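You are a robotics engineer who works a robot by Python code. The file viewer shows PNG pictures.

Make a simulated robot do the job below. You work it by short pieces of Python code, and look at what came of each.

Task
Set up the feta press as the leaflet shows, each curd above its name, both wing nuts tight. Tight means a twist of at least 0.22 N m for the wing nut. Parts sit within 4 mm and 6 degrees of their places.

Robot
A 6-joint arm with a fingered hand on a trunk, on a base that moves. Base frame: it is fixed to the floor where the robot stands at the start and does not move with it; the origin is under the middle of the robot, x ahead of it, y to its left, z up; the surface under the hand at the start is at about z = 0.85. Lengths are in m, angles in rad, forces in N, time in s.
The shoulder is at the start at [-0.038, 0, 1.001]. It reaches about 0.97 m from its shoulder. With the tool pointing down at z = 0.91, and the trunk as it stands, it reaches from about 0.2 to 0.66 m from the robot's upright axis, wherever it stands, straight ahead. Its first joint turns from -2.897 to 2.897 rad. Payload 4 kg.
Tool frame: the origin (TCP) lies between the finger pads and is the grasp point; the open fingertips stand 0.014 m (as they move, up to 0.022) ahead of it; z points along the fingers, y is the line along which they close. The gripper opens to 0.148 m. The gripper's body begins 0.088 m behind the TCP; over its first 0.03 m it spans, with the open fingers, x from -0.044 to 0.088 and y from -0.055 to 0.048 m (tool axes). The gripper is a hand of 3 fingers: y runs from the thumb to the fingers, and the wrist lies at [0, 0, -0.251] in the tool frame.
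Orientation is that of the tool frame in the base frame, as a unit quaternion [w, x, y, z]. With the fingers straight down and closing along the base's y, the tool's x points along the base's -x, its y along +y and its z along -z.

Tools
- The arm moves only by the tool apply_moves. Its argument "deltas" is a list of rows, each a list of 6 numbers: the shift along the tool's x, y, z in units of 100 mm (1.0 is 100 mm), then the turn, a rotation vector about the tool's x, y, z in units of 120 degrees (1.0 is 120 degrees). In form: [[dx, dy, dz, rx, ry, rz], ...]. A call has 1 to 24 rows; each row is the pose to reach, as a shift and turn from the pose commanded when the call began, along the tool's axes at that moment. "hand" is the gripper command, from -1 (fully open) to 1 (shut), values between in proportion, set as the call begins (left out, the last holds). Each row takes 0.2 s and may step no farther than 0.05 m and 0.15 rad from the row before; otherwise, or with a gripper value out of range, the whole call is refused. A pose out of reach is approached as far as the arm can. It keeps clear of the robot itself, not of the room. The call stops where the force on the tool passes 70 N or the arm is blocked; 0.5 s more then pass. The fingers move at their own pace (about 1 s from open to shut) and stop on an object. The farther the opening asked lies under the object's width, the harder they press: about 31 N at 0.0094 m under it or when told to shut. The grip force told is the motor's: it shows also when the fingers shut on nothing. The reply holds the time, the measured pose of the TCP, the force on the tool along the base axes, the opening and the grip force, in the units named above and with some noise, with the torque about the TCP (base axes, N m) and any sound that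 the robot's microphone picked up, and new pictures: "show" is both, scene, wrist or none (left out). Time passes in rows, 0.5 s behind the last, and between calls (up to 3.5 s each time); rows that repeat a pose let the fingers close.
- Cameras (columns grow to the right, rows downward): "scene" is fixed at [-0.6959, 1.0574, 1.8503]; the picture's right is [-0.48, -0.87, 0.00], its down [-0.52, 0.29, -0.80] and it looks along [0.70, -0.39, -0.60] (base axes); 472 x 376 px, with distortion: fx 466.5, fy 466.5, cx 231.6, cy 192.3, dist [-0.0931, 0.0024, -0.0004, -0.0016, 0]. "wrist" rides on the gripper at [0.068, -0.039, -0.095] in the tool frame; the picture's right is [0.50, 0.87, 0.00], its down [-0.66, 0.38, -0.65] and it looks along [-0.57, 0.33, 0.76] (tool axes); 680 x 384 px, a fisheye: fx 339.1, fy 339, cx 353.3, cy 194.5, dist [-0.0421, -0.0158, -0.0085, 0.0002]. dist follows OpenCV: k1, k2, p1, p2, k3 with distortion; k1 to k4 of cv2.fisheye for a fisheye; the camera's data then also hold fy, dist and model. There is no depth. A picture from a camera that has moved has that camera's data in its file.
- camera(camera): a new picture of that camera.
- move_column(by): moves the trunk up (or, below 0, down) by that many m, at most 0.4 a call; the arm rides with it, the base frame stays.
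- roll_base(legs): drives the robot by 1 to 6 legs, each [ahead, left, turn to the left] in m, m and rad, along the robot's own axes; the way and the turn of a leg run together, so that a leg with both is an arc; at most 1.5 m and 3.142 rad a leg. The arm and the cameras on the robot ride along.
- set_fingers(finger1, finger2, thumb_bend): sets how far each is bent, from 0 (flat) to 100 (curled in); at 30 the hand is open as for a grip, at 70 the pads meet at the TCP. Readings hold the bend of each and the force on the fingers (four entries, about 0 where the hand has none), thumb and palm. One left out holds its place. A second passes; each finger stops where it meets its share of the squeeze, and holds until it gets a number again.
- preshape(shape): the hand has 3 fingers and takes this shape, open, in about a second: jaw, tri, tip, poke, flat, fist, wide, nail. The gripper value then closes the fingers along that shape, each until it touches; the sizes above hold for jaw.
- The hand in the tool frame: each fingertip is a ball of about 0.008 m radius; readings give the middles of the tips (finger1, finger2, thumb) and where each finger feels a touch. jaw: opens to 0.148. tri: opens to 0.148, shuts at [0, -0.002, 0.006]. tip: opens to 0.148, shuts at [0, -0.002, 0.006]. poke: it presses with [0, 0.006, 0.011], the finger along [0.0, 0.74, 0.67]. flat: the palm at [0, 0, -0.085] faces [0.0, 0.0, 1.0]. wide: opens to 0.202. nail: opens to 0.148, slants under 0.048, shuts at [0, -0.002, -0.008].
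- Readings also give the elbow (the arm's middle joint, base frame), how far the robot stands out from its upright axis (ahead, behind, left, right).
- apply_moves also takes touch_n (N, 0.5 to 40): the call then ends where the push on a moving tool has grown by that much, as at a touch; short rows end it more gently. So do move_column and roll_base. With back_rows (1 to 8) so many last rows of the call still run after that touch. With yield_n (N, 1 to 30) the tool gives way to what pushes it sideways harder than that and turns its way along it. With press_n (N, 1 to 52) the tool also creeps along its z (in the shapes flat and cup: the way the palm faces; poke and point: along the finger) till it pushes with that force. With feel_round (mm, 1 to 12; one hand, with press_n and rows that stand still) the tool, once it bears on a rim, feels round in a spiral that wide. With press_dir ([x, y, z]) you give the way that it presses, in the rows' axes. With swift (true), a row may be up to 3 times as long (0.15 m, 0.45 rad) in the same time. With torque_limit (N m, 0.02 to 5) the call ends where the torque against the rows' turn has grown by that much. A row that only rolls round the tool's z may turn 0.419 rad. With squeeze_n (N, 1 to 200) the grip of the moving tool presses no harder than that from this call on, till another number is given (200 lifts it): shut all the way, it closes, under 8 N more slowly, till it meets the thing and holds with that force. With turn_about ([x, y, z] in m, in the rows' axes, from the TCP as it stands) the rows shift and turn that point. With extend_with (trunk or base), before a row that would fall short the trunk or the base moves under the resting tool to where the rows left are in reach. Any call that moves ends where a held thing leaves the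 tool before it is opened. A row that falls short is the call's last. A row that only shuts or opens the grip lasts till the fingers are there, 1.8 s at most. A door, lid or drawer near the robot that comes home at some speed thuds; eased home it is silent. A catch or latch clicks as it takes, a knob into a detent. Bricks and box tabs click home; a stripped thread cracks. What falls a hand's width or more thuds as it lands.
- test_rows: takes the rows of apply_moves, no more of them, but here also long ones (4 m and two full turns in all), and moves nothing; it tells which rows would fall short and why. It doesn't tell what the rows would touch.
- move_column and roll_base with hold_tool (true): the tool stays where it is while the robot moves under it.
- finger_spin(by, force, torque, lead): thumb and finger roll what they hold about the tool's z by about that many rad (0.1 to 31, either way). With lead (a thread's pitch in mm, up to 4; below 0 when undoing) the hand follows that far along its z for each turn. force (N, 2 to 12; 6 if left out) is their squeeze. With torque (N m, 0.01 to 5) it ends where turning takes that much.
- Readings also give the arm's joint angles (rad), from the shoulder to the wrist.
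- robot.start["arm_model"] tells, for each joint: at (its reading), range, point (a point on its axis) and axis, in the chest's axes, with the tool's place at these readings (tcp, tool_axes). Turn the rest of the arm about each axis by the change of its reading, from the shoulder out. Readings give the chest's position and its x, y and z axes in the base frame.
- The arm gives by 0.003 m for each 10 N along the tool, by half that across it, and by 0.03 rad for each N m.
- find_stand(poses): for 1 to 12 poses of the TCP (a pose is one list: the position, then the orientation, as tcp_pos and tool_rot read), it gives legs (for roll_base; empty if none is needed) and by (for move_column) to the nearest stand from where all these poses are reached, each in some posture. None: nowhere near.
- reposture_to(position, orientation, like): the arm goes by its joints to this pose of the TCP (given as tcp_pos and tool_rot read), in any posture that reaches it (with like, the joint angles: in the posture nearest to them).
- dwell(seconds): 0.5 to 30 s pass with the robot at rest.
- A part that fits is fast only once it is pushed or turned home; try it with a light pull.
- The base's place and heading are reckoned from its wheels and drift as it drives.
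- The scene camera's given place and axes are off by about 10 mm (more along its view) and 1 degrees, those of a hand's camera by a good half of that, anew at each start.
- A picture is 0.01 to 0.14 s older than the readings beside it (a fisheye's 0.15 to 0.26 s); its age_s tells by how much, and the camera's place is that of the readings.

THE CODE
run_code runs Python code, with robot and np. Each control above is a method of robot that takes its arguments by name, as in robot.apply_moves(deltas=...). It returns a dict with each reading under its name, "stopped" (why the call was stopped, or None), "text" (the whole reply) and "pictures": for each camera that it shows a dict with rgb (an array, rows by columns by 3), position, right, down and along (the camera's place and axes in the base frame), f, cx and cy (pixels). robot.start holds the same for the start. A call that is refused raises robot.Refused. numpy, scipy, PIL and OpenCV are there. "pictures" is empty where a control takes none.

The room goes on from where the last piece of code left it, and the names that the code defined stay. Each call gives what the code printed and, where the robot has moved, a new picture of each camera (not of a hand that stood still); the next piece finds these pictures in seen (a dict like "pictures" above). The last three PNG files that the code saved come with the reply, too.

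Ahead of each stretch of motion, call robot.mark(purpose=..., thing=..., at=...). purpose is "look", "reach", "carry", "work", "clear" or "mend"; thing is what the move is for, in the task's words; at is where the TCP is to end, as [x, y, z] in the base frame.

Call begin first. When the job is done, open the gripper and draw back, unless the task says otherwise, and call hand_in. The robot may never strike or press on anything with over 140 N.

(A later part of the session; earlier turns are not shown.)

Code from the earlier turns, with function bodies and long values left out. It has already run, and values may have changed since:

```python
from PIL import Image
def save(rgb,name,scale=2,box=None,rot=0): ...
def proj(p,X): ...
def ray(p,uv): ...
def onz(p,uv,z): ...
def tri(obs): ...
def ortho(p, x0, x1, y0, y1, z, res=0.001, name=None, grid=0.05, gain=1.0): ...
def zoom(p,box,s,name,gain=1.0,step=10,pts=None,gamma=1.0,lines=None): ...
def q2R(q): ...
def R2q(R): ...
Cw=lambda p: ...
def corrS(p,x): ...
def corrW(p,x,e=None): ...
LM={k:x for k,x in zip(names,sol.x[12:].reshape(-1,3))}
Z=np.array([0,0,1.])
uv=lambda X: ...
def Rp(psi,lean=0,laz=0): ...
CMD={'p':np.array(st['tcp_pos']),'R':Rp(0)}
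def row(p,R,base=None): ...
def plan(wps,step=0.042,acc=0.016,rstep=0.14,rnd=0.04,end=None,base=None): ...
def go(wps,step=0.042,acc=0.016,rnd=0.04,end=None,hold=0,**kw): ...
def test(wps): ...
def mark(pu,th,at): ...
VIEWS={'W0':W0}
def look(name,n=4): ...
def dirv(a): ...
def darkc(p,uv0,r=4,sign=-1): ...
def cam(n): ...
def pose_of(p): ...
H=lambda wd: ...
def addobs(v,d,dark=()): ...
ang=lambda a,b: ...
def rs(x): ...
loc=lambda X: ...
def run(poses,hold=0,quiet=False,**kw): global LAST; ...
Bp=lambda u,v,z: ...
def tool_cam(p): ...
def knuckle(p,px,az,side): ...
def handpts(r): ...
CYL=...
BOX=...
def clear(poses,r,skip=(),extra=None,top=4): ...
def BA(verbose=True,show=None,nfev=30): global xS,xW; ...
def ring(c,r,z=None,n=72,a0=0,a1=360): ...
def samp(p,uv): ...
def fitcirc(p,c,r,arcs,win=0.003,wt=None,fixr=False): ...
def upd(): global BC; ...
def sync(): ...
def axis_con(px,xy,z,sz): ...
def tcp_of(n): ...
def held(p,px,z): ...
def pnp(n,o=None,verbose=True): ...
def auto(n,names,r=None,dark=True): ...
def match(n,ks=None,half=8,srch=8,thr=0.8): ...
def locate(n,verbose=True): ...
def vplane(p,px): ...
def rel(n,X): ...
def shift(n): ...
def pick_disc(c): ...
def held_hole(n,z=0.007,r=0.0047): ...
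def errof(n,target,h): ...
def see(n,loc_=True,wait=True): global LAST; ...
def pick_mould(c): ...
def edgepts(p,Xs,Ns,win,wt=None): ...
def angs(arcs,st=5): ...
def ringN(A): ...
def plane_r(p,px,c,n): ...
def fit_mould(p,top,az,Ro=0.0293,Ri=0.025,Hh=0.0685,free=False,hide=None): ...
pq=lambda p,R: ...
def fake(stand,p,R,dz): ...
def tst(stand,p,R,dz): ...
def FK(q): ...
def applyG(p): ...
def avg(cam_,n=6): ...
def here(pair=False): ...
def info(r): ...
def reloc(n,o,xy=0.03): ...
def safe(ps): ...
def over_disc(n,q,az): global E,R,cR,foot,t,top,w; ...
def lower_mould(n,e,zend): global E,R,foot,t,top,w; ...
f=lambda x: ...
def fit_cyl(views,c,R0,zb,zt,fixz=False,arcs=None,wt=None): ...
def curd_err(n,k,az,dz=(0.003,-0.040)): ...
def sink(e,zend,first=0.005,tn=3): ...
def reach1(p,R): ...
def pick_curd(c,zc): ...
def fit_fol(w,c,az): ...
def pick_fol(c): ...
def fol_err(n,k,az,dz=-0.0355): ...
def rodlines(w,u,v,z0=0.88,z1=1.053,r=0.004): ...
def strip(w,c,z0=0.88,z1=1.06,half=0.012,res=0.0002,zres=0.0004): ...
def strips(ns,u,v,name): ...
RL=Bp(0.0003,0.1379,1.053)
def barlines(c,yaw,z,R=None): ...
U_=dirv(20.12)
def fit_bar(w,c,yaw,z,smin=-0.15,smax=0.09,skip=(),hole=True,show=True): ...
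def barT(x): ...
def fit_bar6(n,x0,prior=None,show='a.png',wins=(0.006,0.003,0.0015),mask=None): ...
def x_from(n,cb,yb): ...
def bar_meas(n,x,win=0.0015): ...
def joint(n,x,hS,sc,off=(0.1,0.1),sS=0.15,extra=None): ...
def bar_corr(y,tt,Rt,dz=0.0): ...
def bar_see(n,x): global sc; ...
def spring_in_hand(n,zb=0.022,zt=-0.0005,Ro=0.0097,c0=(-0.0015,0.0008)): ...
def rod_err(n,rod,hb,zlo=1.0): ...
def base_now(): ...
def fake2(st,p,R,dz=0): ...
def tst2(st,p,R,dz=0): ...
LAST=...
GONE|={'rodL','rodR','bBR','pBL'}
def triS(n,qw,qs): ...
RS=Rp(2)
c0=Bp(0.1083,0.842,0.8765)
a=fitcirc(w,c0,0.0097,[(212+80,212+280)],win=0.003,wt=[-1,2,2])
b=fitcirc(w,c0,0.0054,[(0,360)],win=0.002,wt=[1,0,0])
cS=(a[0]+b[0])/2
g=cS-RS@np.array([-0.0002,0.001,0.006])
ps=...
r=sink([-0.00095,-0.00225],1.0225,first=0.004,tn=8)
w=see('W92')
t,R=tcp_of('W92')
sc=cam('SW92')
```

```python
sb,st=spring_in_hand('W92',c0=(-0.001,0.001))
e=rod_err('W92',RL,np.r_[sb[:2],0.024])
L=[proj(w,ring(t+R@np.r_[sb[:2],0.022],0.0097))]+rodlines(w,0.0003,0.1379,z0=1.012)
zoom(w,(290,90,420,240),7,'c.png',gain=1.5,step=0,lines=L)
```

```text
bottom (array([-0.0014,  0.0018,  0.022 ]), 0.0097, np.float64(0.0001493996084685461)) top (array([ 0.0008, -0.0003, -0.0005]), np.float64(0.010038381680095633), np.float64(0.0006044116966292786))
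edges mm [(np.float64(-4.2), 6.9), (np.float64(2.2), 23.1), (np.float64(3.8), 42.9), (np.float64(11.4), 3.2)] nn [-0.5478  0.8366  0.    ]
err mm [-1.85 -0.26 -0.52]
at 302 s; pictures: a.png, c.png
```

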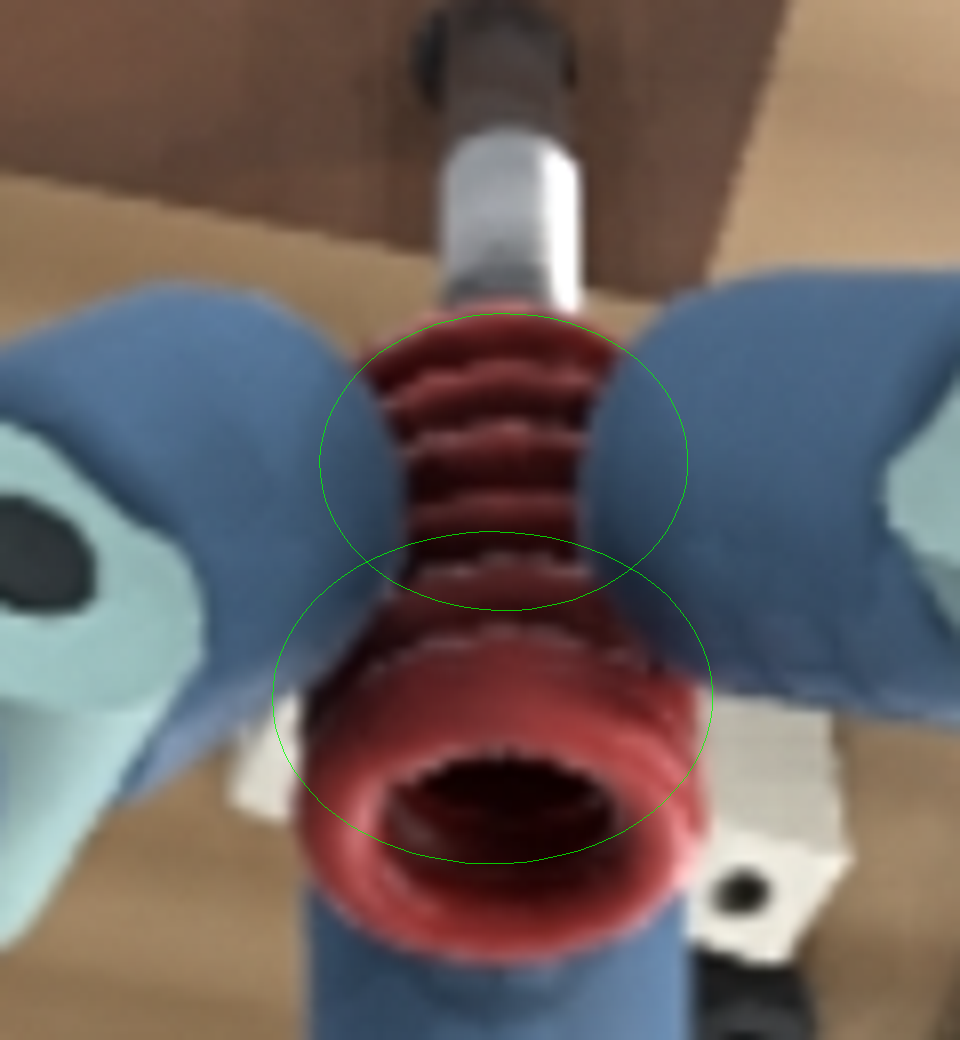

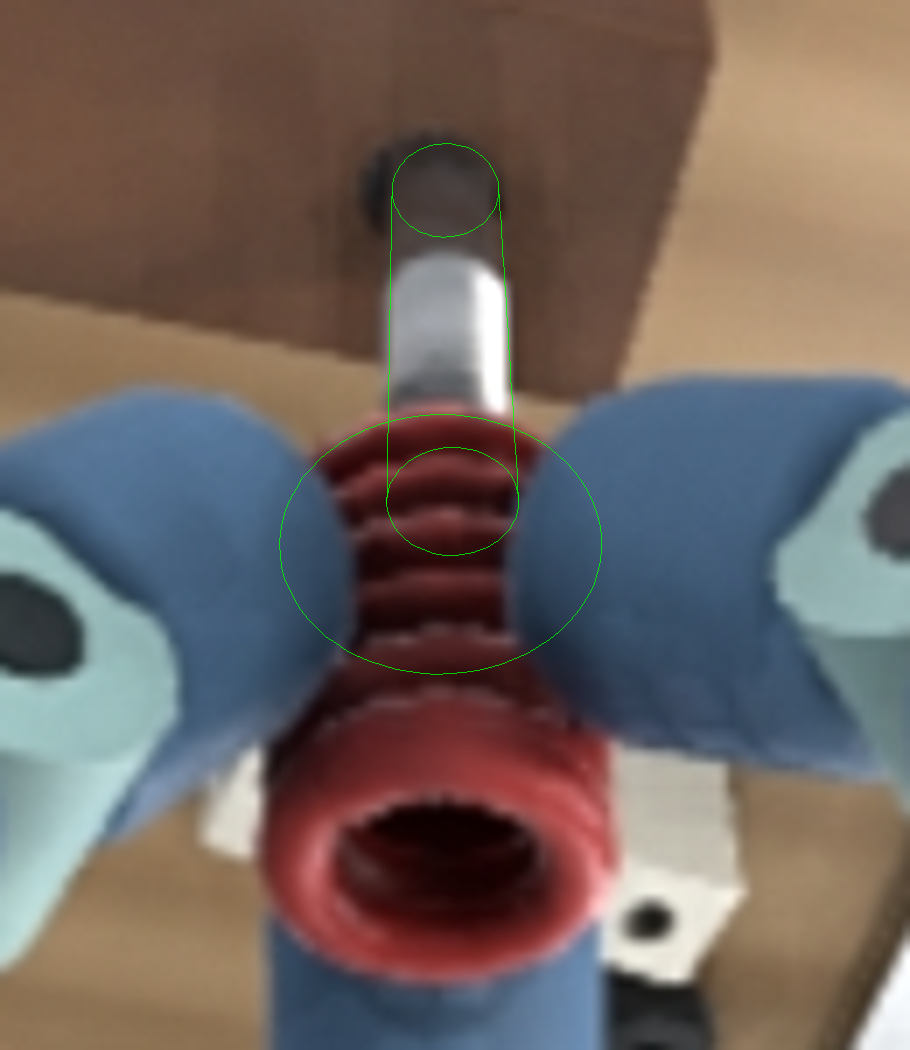

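```python
shift('W92');p1=CMD['p']+[-0.0019,-0.0003,0]
r=go([(p1+[0,0,0.0005],None),(p1+[0,0,-0.004],None),(np.r_[p1[:2],1.0225],None)],step=0.004,acc=0.002,end=0.004,rnd=0.0005,touch_n=8);print(CMD['p'],r['fingertips'])
w=see('W93');t,R=tcp_of('W93');print(loc(t),LAST['text'][:160])
VIEWS['SW93']=avg('scene',8);sc=cam('SW93')
zoom(sc,(255,135,335,215),10,'a.png',gain=1.3,step=0,lines=[proj(sc,L) for L in barlines(Bp(0,0,0),0,0.998)])
```

```text
t 305.1 stop: None | tcp [0.2932, 0.3129, 1.0235] d_mm [0.8 0.1 1. ] drot [-0.002  -0.002   0.0047] F [-0.3, 0.6, 2.6] M [-0.01, -0.01, 0.0] w 0.0156 gf 6.1 [5.4, 6.3, 0.0, 0.1, 3.2, 0.0]
    ['touch: [[0.0068, 0.0046, 0.0053], [-0.0086, 0.0069, 0.0053], [-0.0001, -0.008, 0.0061]]']
[0.2924 0.3128 1.0225] [[0.0126, 0.0067, 0.0046], [-0.0132, 0.009, 0.0048], [-0.0006, -0.0147, 0.0062]]
pnp [-0.0011  0.0002  0.     -0.0002  0.0006  0.0026] sd [0.0005 0.0004 0.0007] {'gR': (-0.0, -0.0), 'gP': (0.2, -0.2), 'bk1': (0.0, -0.2), 'bk2': (-0.1, -0.0), 's1b': (0.0, 0.0), 's2a': (-0.2, 0.4), 'n3': (-0.2, -1.4), 'wbL': (0.5, 0.7)}
[-0.0013  0.1367  1.023 ] t: 305.6
tcp_pos: [0.2919, 0.3246, 1.0234]
tool_rot: [0.001, -0.018, 1.0, -0.001]
wrist_force: [0.7, 0.0, 1.9]
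mean force: [-0.17, 0.36, 1.93]
moment: [0.03, -0
at 306 s; pictures: scene, wrist, a.png
```

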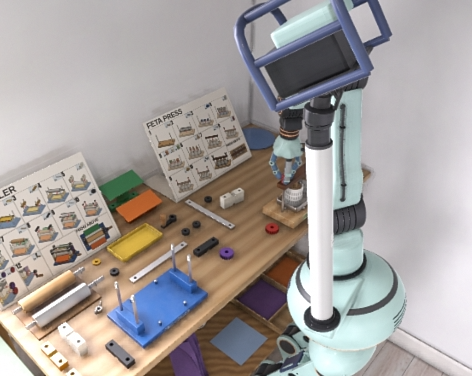

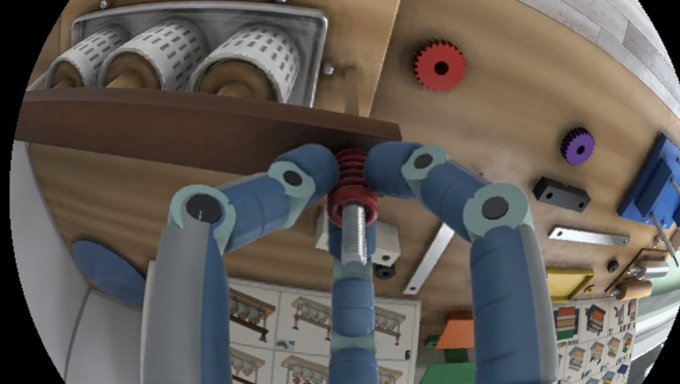

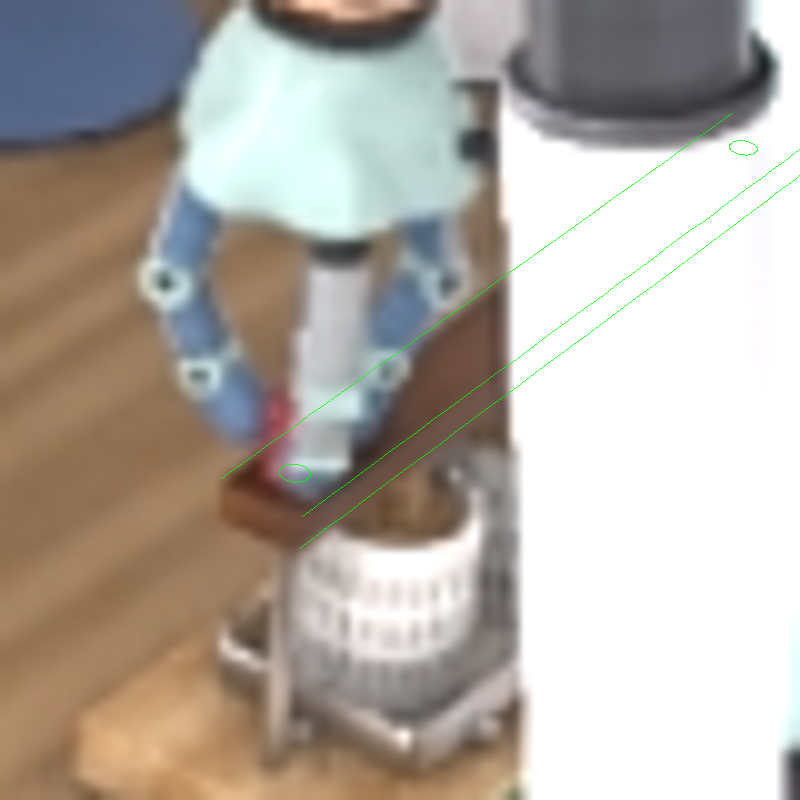

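```python
I=Image.new('RGB',(1440,720))
for i,n in enumerate(('W82','W83')):
    w=cam(n);c=LM['washR'].copy()
    dd=w['position']-c;az=np.degrees(np.arctan2(dd[1],dd[0]))
    for z in (0.854,0.856):
        c[2]=z
        a=fitcirc(w,c,0.0125,[(az+90,az+270)],win=0.002,wt=[-1,-1,1]);b=fitcirc(w,c,0.0045,[(0,360)],win=0.0015,wt=[1,1,0]);print(n,z,loc(a[0]).round(4),round(a[1],4),loc(b[0]).round(4),round(b[1],4))
    q=proj(w,c)[0]
    I.paste(zoom(w,(q[0]-40,q[1]-40,q[0]+40,q[1]+40),9,None,gain=1.8,step=0,lines=[proj(w,ring(a[0],a[1])),proj(w,ring(a[0],a[1],0.852,a0=az-80,a1=az+80)),proj(w,ring(b[0],b[1]))]),(720*i,0))
I.save('a.png')
I=Image.new('RGB',(1440,960))
for i,n in enumerate(('W18','W18b','W23','W84','W85','W86')):
    w=cam(n);q=proj(w,LM['nutR'])[0];h=40 if i<3 else 24
    I.paste(zoom(w,(round(q[0])-h,round(q[1])-h,round(q[0])+h,round(q[1])+h),240/h,None,gain=1.6,step=0),(480*(i%3),480*(i//3)));print(n,loc(w['position']),q)
I.save('b.png')
```

```text
W82 0.854 [-0.0341 -0.251   0.854 ] 0.0125 [-0.0347 -0.2507  0.854 ] 0.0045
W82 0.856 [-0.0352 -0.2506  0.856 ] 0.0124 [-0.0357 -0.2503  0.856 ] 0.0045
W83 0.854 [-0.0342 -0.2508  0.854 ] 0.0125 [-0.0349 -0.2508  0.854 ] 0.0046
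W83 0.856 [-0.0355 -0.2502  0.856 ] 0.0123 [-0.0362 -0.2503  0.856 ] 0.0046
W18 [ 0.1045 -0.2424  1.0048] [258.6102  26.9396]
W18b [ 0.105  -0.239   0.9596] [216.2912  61.4461]
W23 [-0.0309 -0.2403  1.0116] [161.9531 149.8742]
W84 [-0.0879 -0.1608  1.1729] [181.0328 132.8244]
W85 [-0.0839 -0.1443  1.1757] [203.7191 131.1388]
W86 [-0.084  -0.1476  1.1487] [198.0315 143.8847]
at 306 s; pictures: a.png, b.png
```

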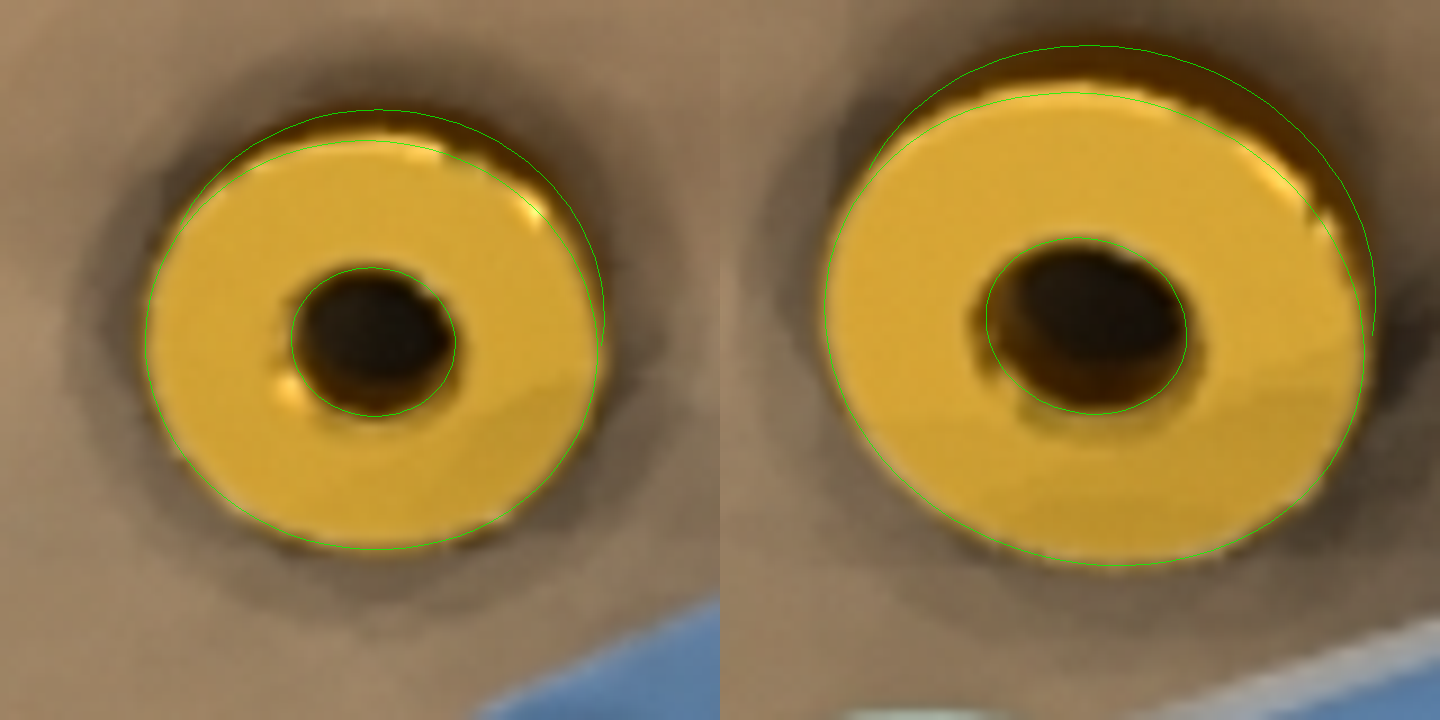

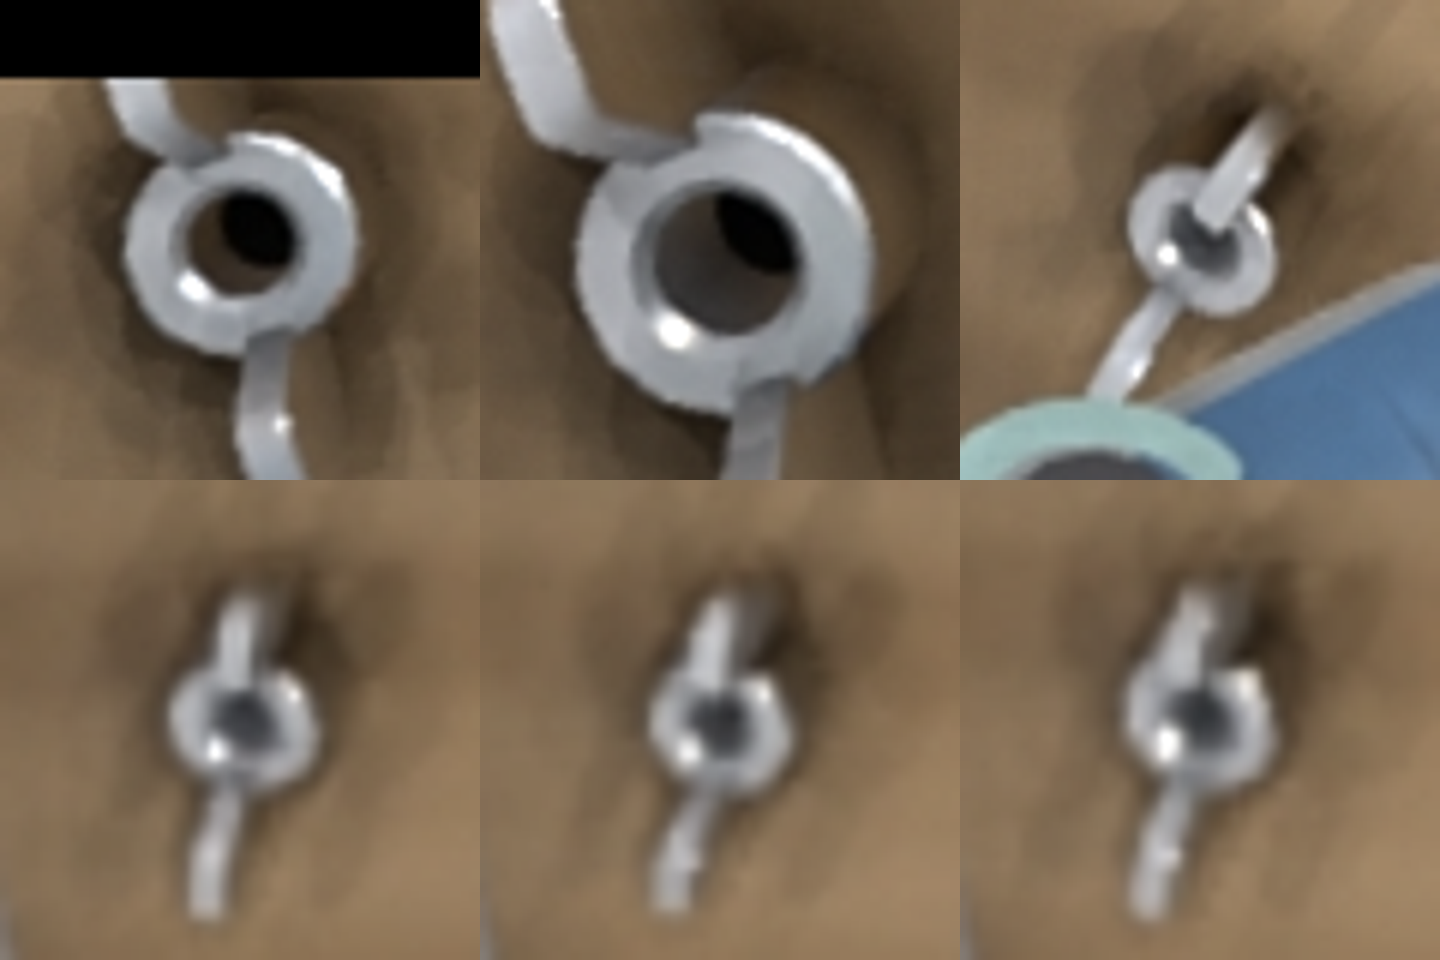

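```python
shift('W93');BOX['bar']=(-0.017,0.017,-0.157,0.157,0.999);CYL['sprL']=(0.0003,0.1379,0.01,1.026)
p0=CMD['p'].copy();RW=Rp(50)
cW=Bp(0.2915,0.686,0.855);tgt=np.r_[cW[:2],0.90]
ps=plan([(p0+[0,0,0.068],None),(Bp(0.09,0.30,1.08),Rp(15)),(Bp(0.275,0.66,0.96),RW),(tgt,None)],rnd=0.03,end=0.012)
c=clear(ps[2:],0.03,skip=('washL',),top=6)
if c>0.004 and safe(ps):
    mark('clear','spring',p0+[0,0,0.068])
    r=robot.preshape(shape='nail');LAST=r;print(r['fingertips'],r['width'])
    mark('reach','washer',np.r_[cW[:2],0.862])
    r=run(ps,hand=H(0.036));print(r['fingertips'],r['bend'])
    w=see('W94',False);t,R=tcp_of('W94');print(loc(t),t-CMD['p'])
    zoom(w,(0,0,680,384),2,'a.png',gain=1.0,step=0,pts=proj(w,[cW,Bp(0.21,0.678,0.86)]))
```

```text
18 rows [('rodL', (0.006, 0)), ('sprL', (0.011, 0)), ('lf0', (0.013, 17)), ('lf1', (0.02, 17)), ('ytray', (0.028, 17)), ('bar', (0.031, 0))]
[[0.0688, 0.0409, 0.0069], [-0.0676, 0.0391, 0.0072], [0.0004, -0.0779, 0.0069]] 0.1384
t 311.1 stop: None | tcp [0.3767, 0.9302, 0.8996] d_mm [-2.   0.6 -0.4] drot [-0.0008  0.0018  0.0045] F [-0.4, -0.3, -0.2] M [0.0, 0.01, 0.04] w 0.0363 gf 0.0 [0.0, 0.0, 0.0, 0.0, 0.0, 0.1]
[[0.0226, 0.0129, -0.0082], [-0.0221, 0.0132, -0.0084], [0.0001, -0.0256, -0.0089]] [65.0, 65.0, 54.0]
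[0.2916 0.6862 0.8989] [ 0.      0.0002 -0.0011]
at 312 s; pictures: scene, wrist, a.png
```

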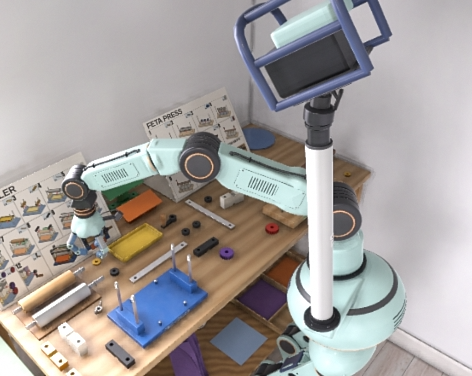

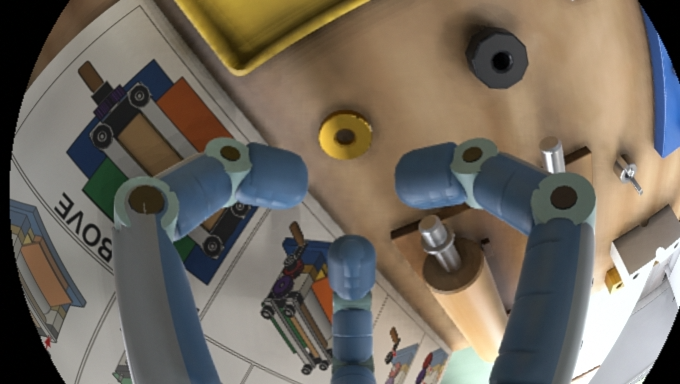

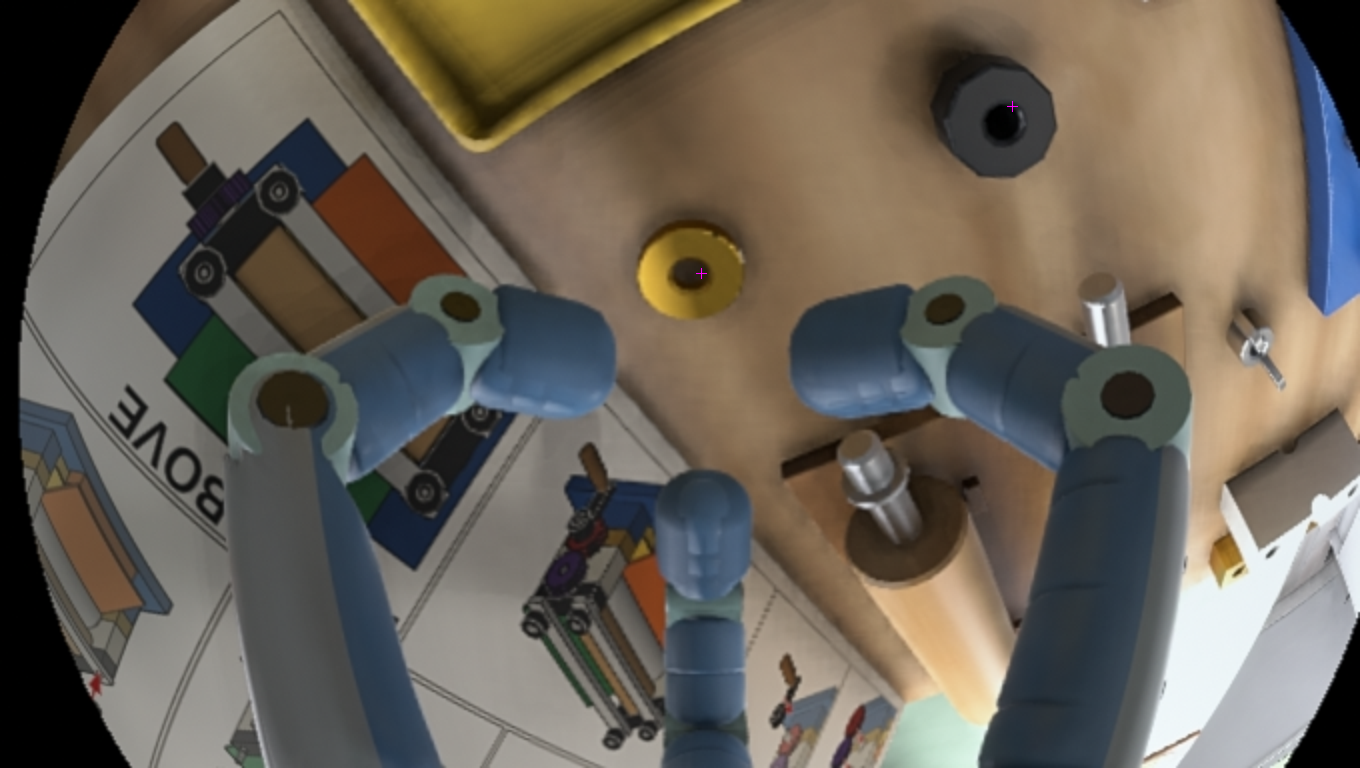

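```python
def knuck(n,qs,side=0.0095):
    p=tool_cam(VIEWS[n]);out=[]
    for q in qs:
        r_=ray(p,q)[0];s=(side-p['position'][0])/r_[0];X=p['position']+s*r_;out.append((round(-X[1],4),round(X[2],4)))
    return out
print('jaw .034',knuck('W89',[(265.5,167),(175.5,202)]),'nail .036',knuck('W94',[(230,153),(146.5,199.5)]))
c=cW.copy();dd=w['position']-c;az=np.degrees(np.arctan2(dd[1],dd[0]));c=onz(w,(345,136),0.854)[0]
a=fitcirc(w,c,0.0125,[(az+90,az+270)],win=0.002,wt=[-1,-1,2]);b=fitcirc(w,c,0.0045,[(0,360)],win=0.0015,wt=[1,1,0]);print(loc(a[0]),a[1],loc(b[0]),b[1])
print('leaf foot',loc(onz(w,[(160,10),(235,102),(270,146),(330,215),(390,288)],0.851)))
for z in (0.862,0.868): print('tray corner',loc(onz(w,[(238,75),(367,2),(177,2)],z)))
print('shaft',loc(onz(w,[(430,225)],0.878)))
print('spacer',loc(triS('W94',(500,61),(113.7,270.6))),'washer',loc(triS('W94',proj(w,a[0])[0],(95.9,261))))
zoom(w,(140,0,420,240),5,'a.png',gain=1.3,step=10,lines=[proj(w,ring(a[0],a[1])),proj(w,ring(b[0],b[1]))])
```

```text
jaw .034 [(np.float64(0.0343), np.float64(-0.0145)), (np.float64(0.053), np.float64(-0.0403))] nail .036 [(np.float64(0.0457), np.float64(-0.0149)), (np.float64(0.0598), np.float64(-0.0432))]
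[0.2945 0.6856 0.854 ] 0.012499364241181579 [0.2942 0.6852 0.854 ] 0.004681655161583105
leaf foot [[0.3303 0.5807 0.851 ]
 [0.3293 0.6425 0.851 ]
 [0.33   0.6718 0.851 ]
 [0.3296 0.7275 0.851 ]
 [0.3329 0.8153 0.851 ]]
tray corner [[0.3139 0.6312 0.862 ]
 [0.2536 0.6333 0.862 ]
 [0.3154 0.5867 0.862 ]]
tray corner [[0.311  0.6304 0.868 ]
 [0.2534 0.6324 0.868 ]
 [0.3124 0.588  0.868 ]]
shaft [[0.2759 0.7371 0.878 ]]
spacer [0.2141 0.6795 0.8614] washer [0.2946 0.6858 0.853 ]
at 312 s; pictures: a.png
```

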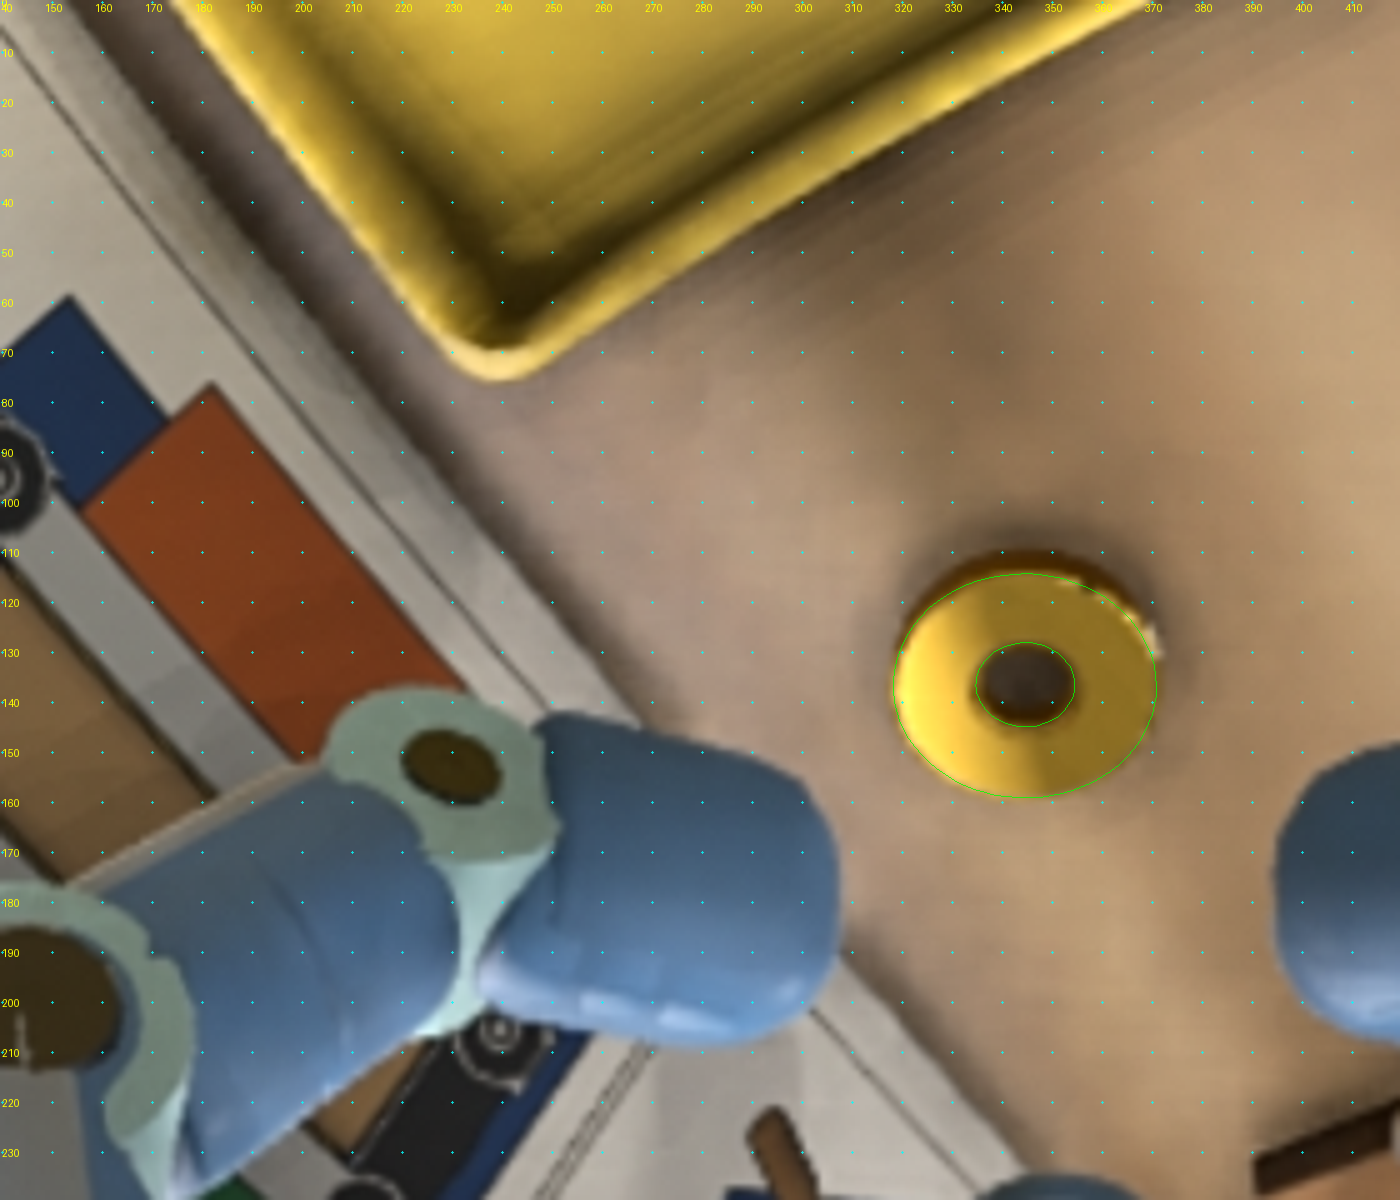

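```python
shift('W94')
cW=(a[0]+b[0])/2;RW=Rp(53)
r=go([(np.r_[cW[:2],0.872],RW),(np.r_[cW[:2],0.860],None)],step=0.014,acc=0.008,end=0.006,rnd=0.004,hand=H(0.0325))
w=see('W95',False);t,R=tcp_of('W95');print(loc(t),t-CMD['p'],LAST['fingertips'])
c=np.r_[cW[:2],0.854];dd=w['position']-c;az=np.degrees(np.arctan2(dd[1],dd[0]))
a=fitcirc(w,c,0.0125,[(az+130,az+230),(az-30,az+30)],win=0.002,wt=[-1,-1,2],fixr=True);b=fitcirc(w,c,0.0046,[(0,360)],win=0.002,wt=[1,1,0]);print(a[0]-t,b[0]-t,b[1])
zoom(w,(140,40,480,280),4,'a.png',gain=1.3,step=0,lines=[proj(w,ring(a[0],a[1])),proj(w,ring(b[0],b[1]))])
```

```text
t 312.7 stop: None | tcp [0.3794, 0.9295, 0.8607] d_mm [-2.2 -0.5  0.7] drot [0.     0.     0.0059] F [-0.2, -0.1, -0.7] M [0.0, 0.01, 0.0] w 0.0322 gf 0.2 [0.1, 0.0, 0.1, 0.0, 0.0, 0.0]
[0.2926 0.6861 0.8616] [-0.0019  0.0001  0.0016] [[0.021, 0.012, -0.0079], [-0.0208, 0.0124, -0.009], [0.0001, -0.0237, -0.0079]]
[ 0.0016  0.001  -0.0076] [ 0.0016  0.0005 -0.0076] 0.004583221912738912
at 313 s; pictures: scene, wrist, a.png
```

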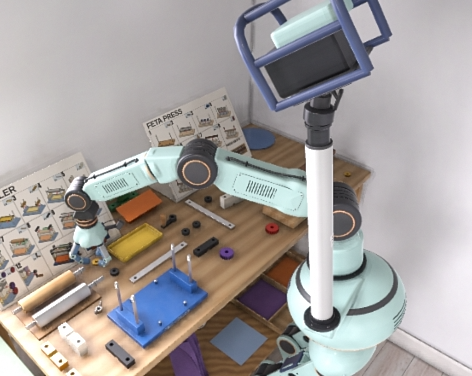

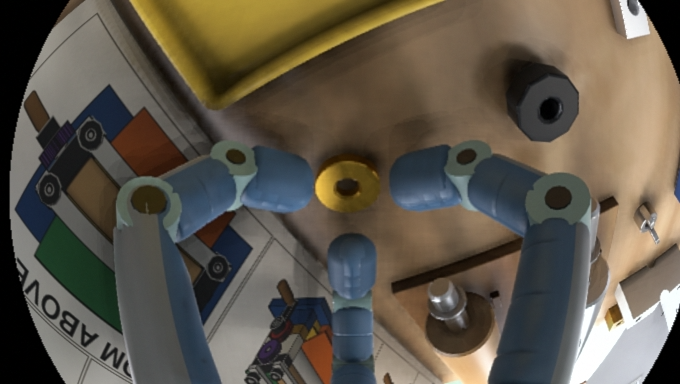

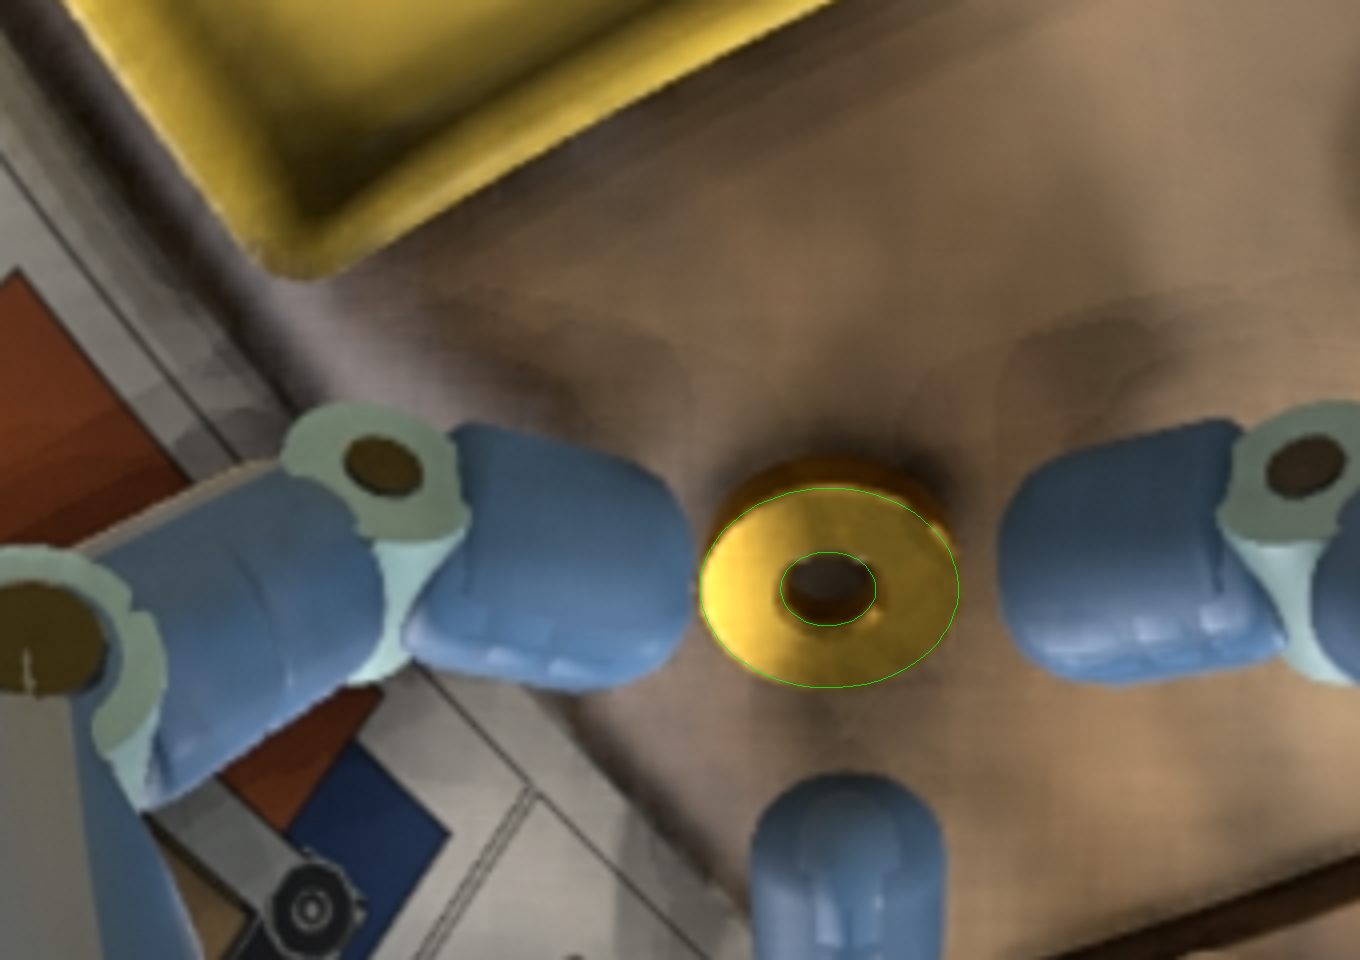

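```python
shift('W95');p1=CMD['p']+[0.0015,0.0006,0]
r=go([(p1+[0,0,-0.003],None),(np.r_[p1[:2],0.845],None)],step=0.003,acc=0.003,end=0.002,rnd=0.0005,touch_n=2.5);print(CMD['p'],r['fingertips'])
if CMD['p'][2]<0.8545:
    r=run([(CMD['p'],CMD['R'])],hold=5,hand=1,squeeze_n=5,press_n=3);print(r['fingertips'],r['bend'],CMD['p'])
    w=see('W96',False,wait=False)
    zoom(w,(240,110,460,290),6,'a.png',gain=1.3,step=0)
```

```text
t 315.2 stop: stopped in row 7: the force on the tool changed by as much as was asked; the commanded pose now lies on the row's line, as far along as the tool got | tcp [0.3783, 0.9303, 0.85] d_mm [-3.  -0.4  0.3] drot [ 0.0009 -0.0018  0.0059] F [-1.1, 0.6, 1.6] M [0.04, 0.02, 0.02] w 0.0323 gf 0.1 [0.0, 1.2, 0.0, 0.0, 0.0, 0.1]
    ['touch: [-, [-0.0169, 0.0098, 0.0006], -]']
[0.3813 0.9307 0.8497] [[0.021, 0.012, -0.0079], [-0.021, 0.012, -0.0077], [0.0001, -0.0237, -0.0079]]
t 317.2 stop: None | tcp [0.3809, 0.9286, 0.8496] d_mm [-1.6 -0.3  0.9] drot [ 0.0009 -0.0018  0.0059] F [-0.1, 0.7, 2.9] M [-0.01, -0.01, 0.02] w 0.0233 gf 4.9 [3.4, 3.8, 0.0, 0.0, 3.8, 0.0]
    ['mean force: [0.31, -0.02, 2.51]', 'touch: [[0.0107, 0.0069, -0.0077], [-0.0113, 0.0066, -0.007], [-0.0015, -0.0137, -0.0067]]']
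[[0.0167, 0.009, -0.0095], [-0.0152, 0.0089, -0.0092], [0.0005, -0.0191, -0.0089]] [70.0, 70.0, 57.0] [0.3825 0.9289 0.8487]
at 317 s; pictures: scene, wrist, a.png
```

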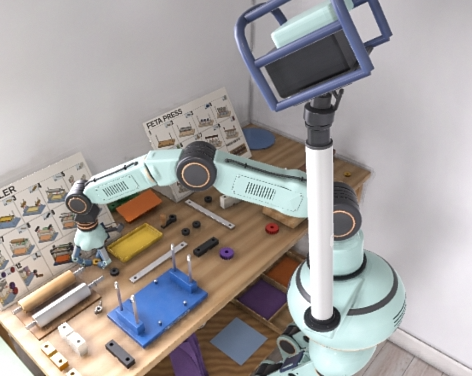

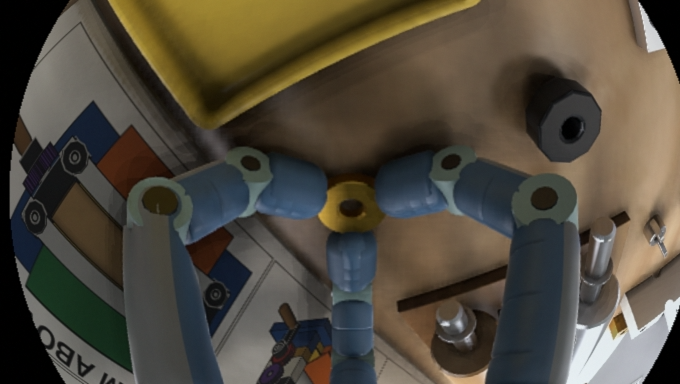

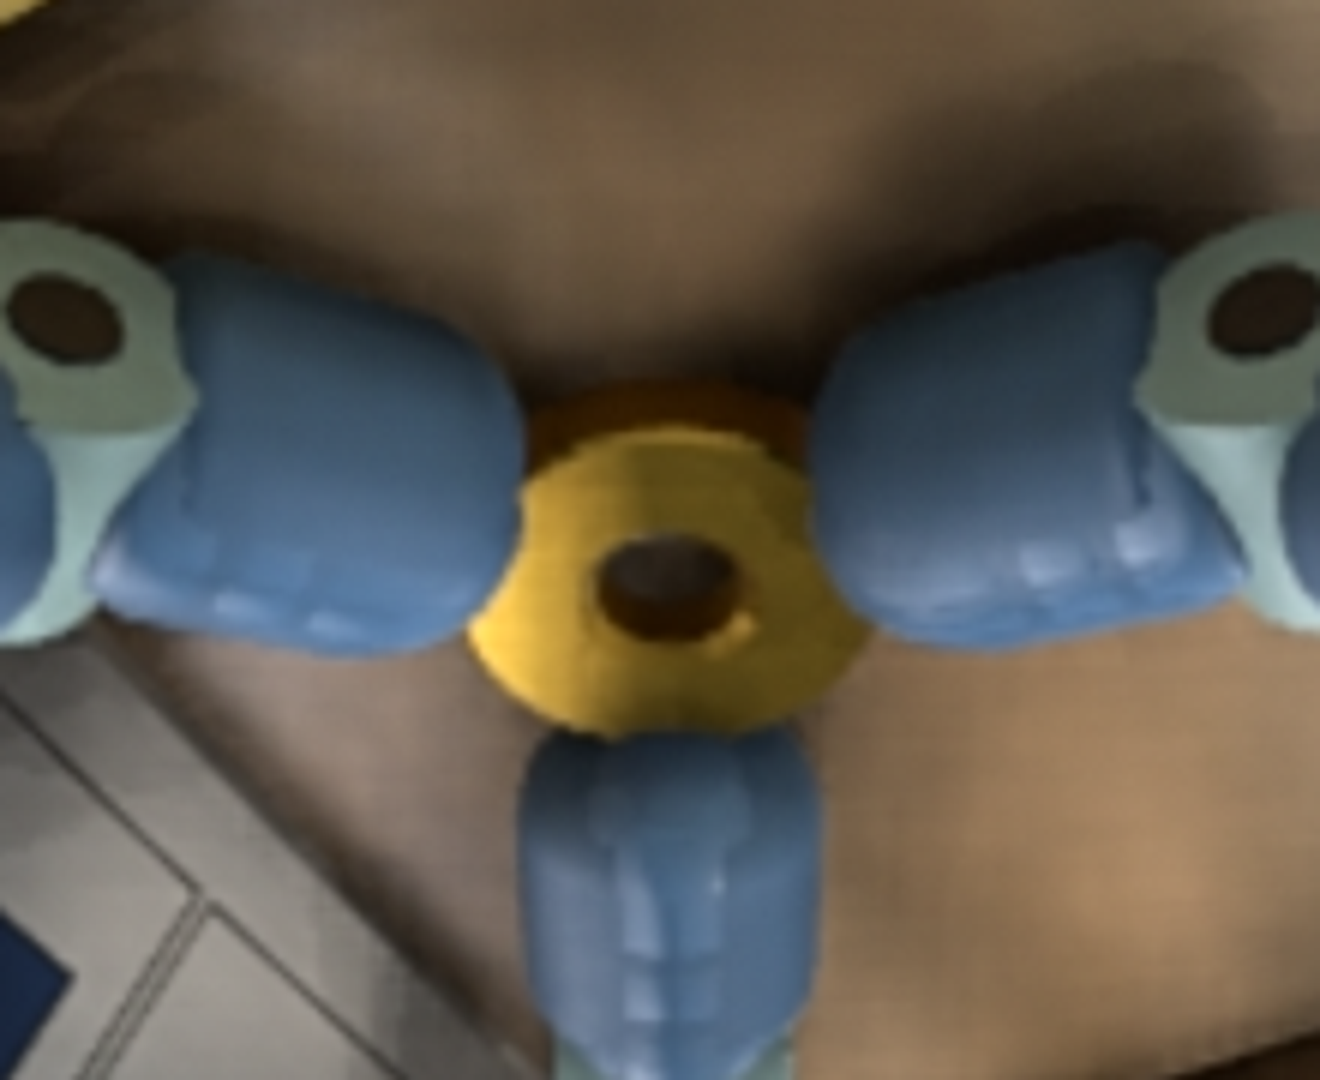

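```python
CYL.pop('washL')
p0=CMD['p'].copy();R1=Rp(8)
tgt=RL+0.004*Z
ps=[(p0+[0,0,0.008*i],CMD['R']) for i in (1,2,3)]
ps+=plan([(p0+[0,0,0.09]-0.01*U_,None),(Bp(0.08,0.26,1.075),R1),(tgt+[0,0,0.012],None),(tgt,None)],rnd=0.04,end=0.008,acc=0.014,base=dict(p=ps[-1][0],R=CMD['R']))
print(len(ps))
if safe(ps):
    mark('carry','washer',np.r_[tgt[:2],1.022])
    r=run(ps);print(r['fingertips'])
    w=see('W97');t,R=tcp_of('W97');print(loc(t),t-CMD['p'])
    zoom(w,(280,100,420,260),7,'a.png',gain=1.4,step=10,lines=rodlines(w,0.0003,0.1379,z0=1.025))
```

```text
24
t 322.3 stop: None | tcp [0.2956, 0.3164, 1.0578] d_mm [1.8 1.6 0.8] drot [0.0038 0.0023 0.0081] F [-0.5, -1.0, 0.6] M [-0.04, 0.04, -0.02] w 0.0221 gf 4.9 [3.1, 2.3, 0.0, 0.0, 3.7, 0.0]
    ['touch: [[0.0101, 0.0069, -0.0017], [-0.0109, 0.0047, -0.0022], [-0.002, -0.0148, -0.0015]]']
[[0.016, 0.0067, -0.0079], [-0.016, 0.0073, -0.0095], [0.0005, -0.0191, -0.0089]]
pnp [-0.0002  0.0006  0.0004  0.0006 -0.0004  0.0017] sd [0.0005 0.0005 0.0008] {'gR': (0.1, 0.1), 'gP': (0.1, -0.1), 's1b': (-0.4, 0.3), 'n1': (0.0, -0.1), 'n2': (-0.2, -0.0), 'crank': (0.6, -0.1)}
[0.0015 0.1395 1.0565] [ 0.0006  0.0019 -0.0005]
at 323 s; pictures: scene, wrist, a.png
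```

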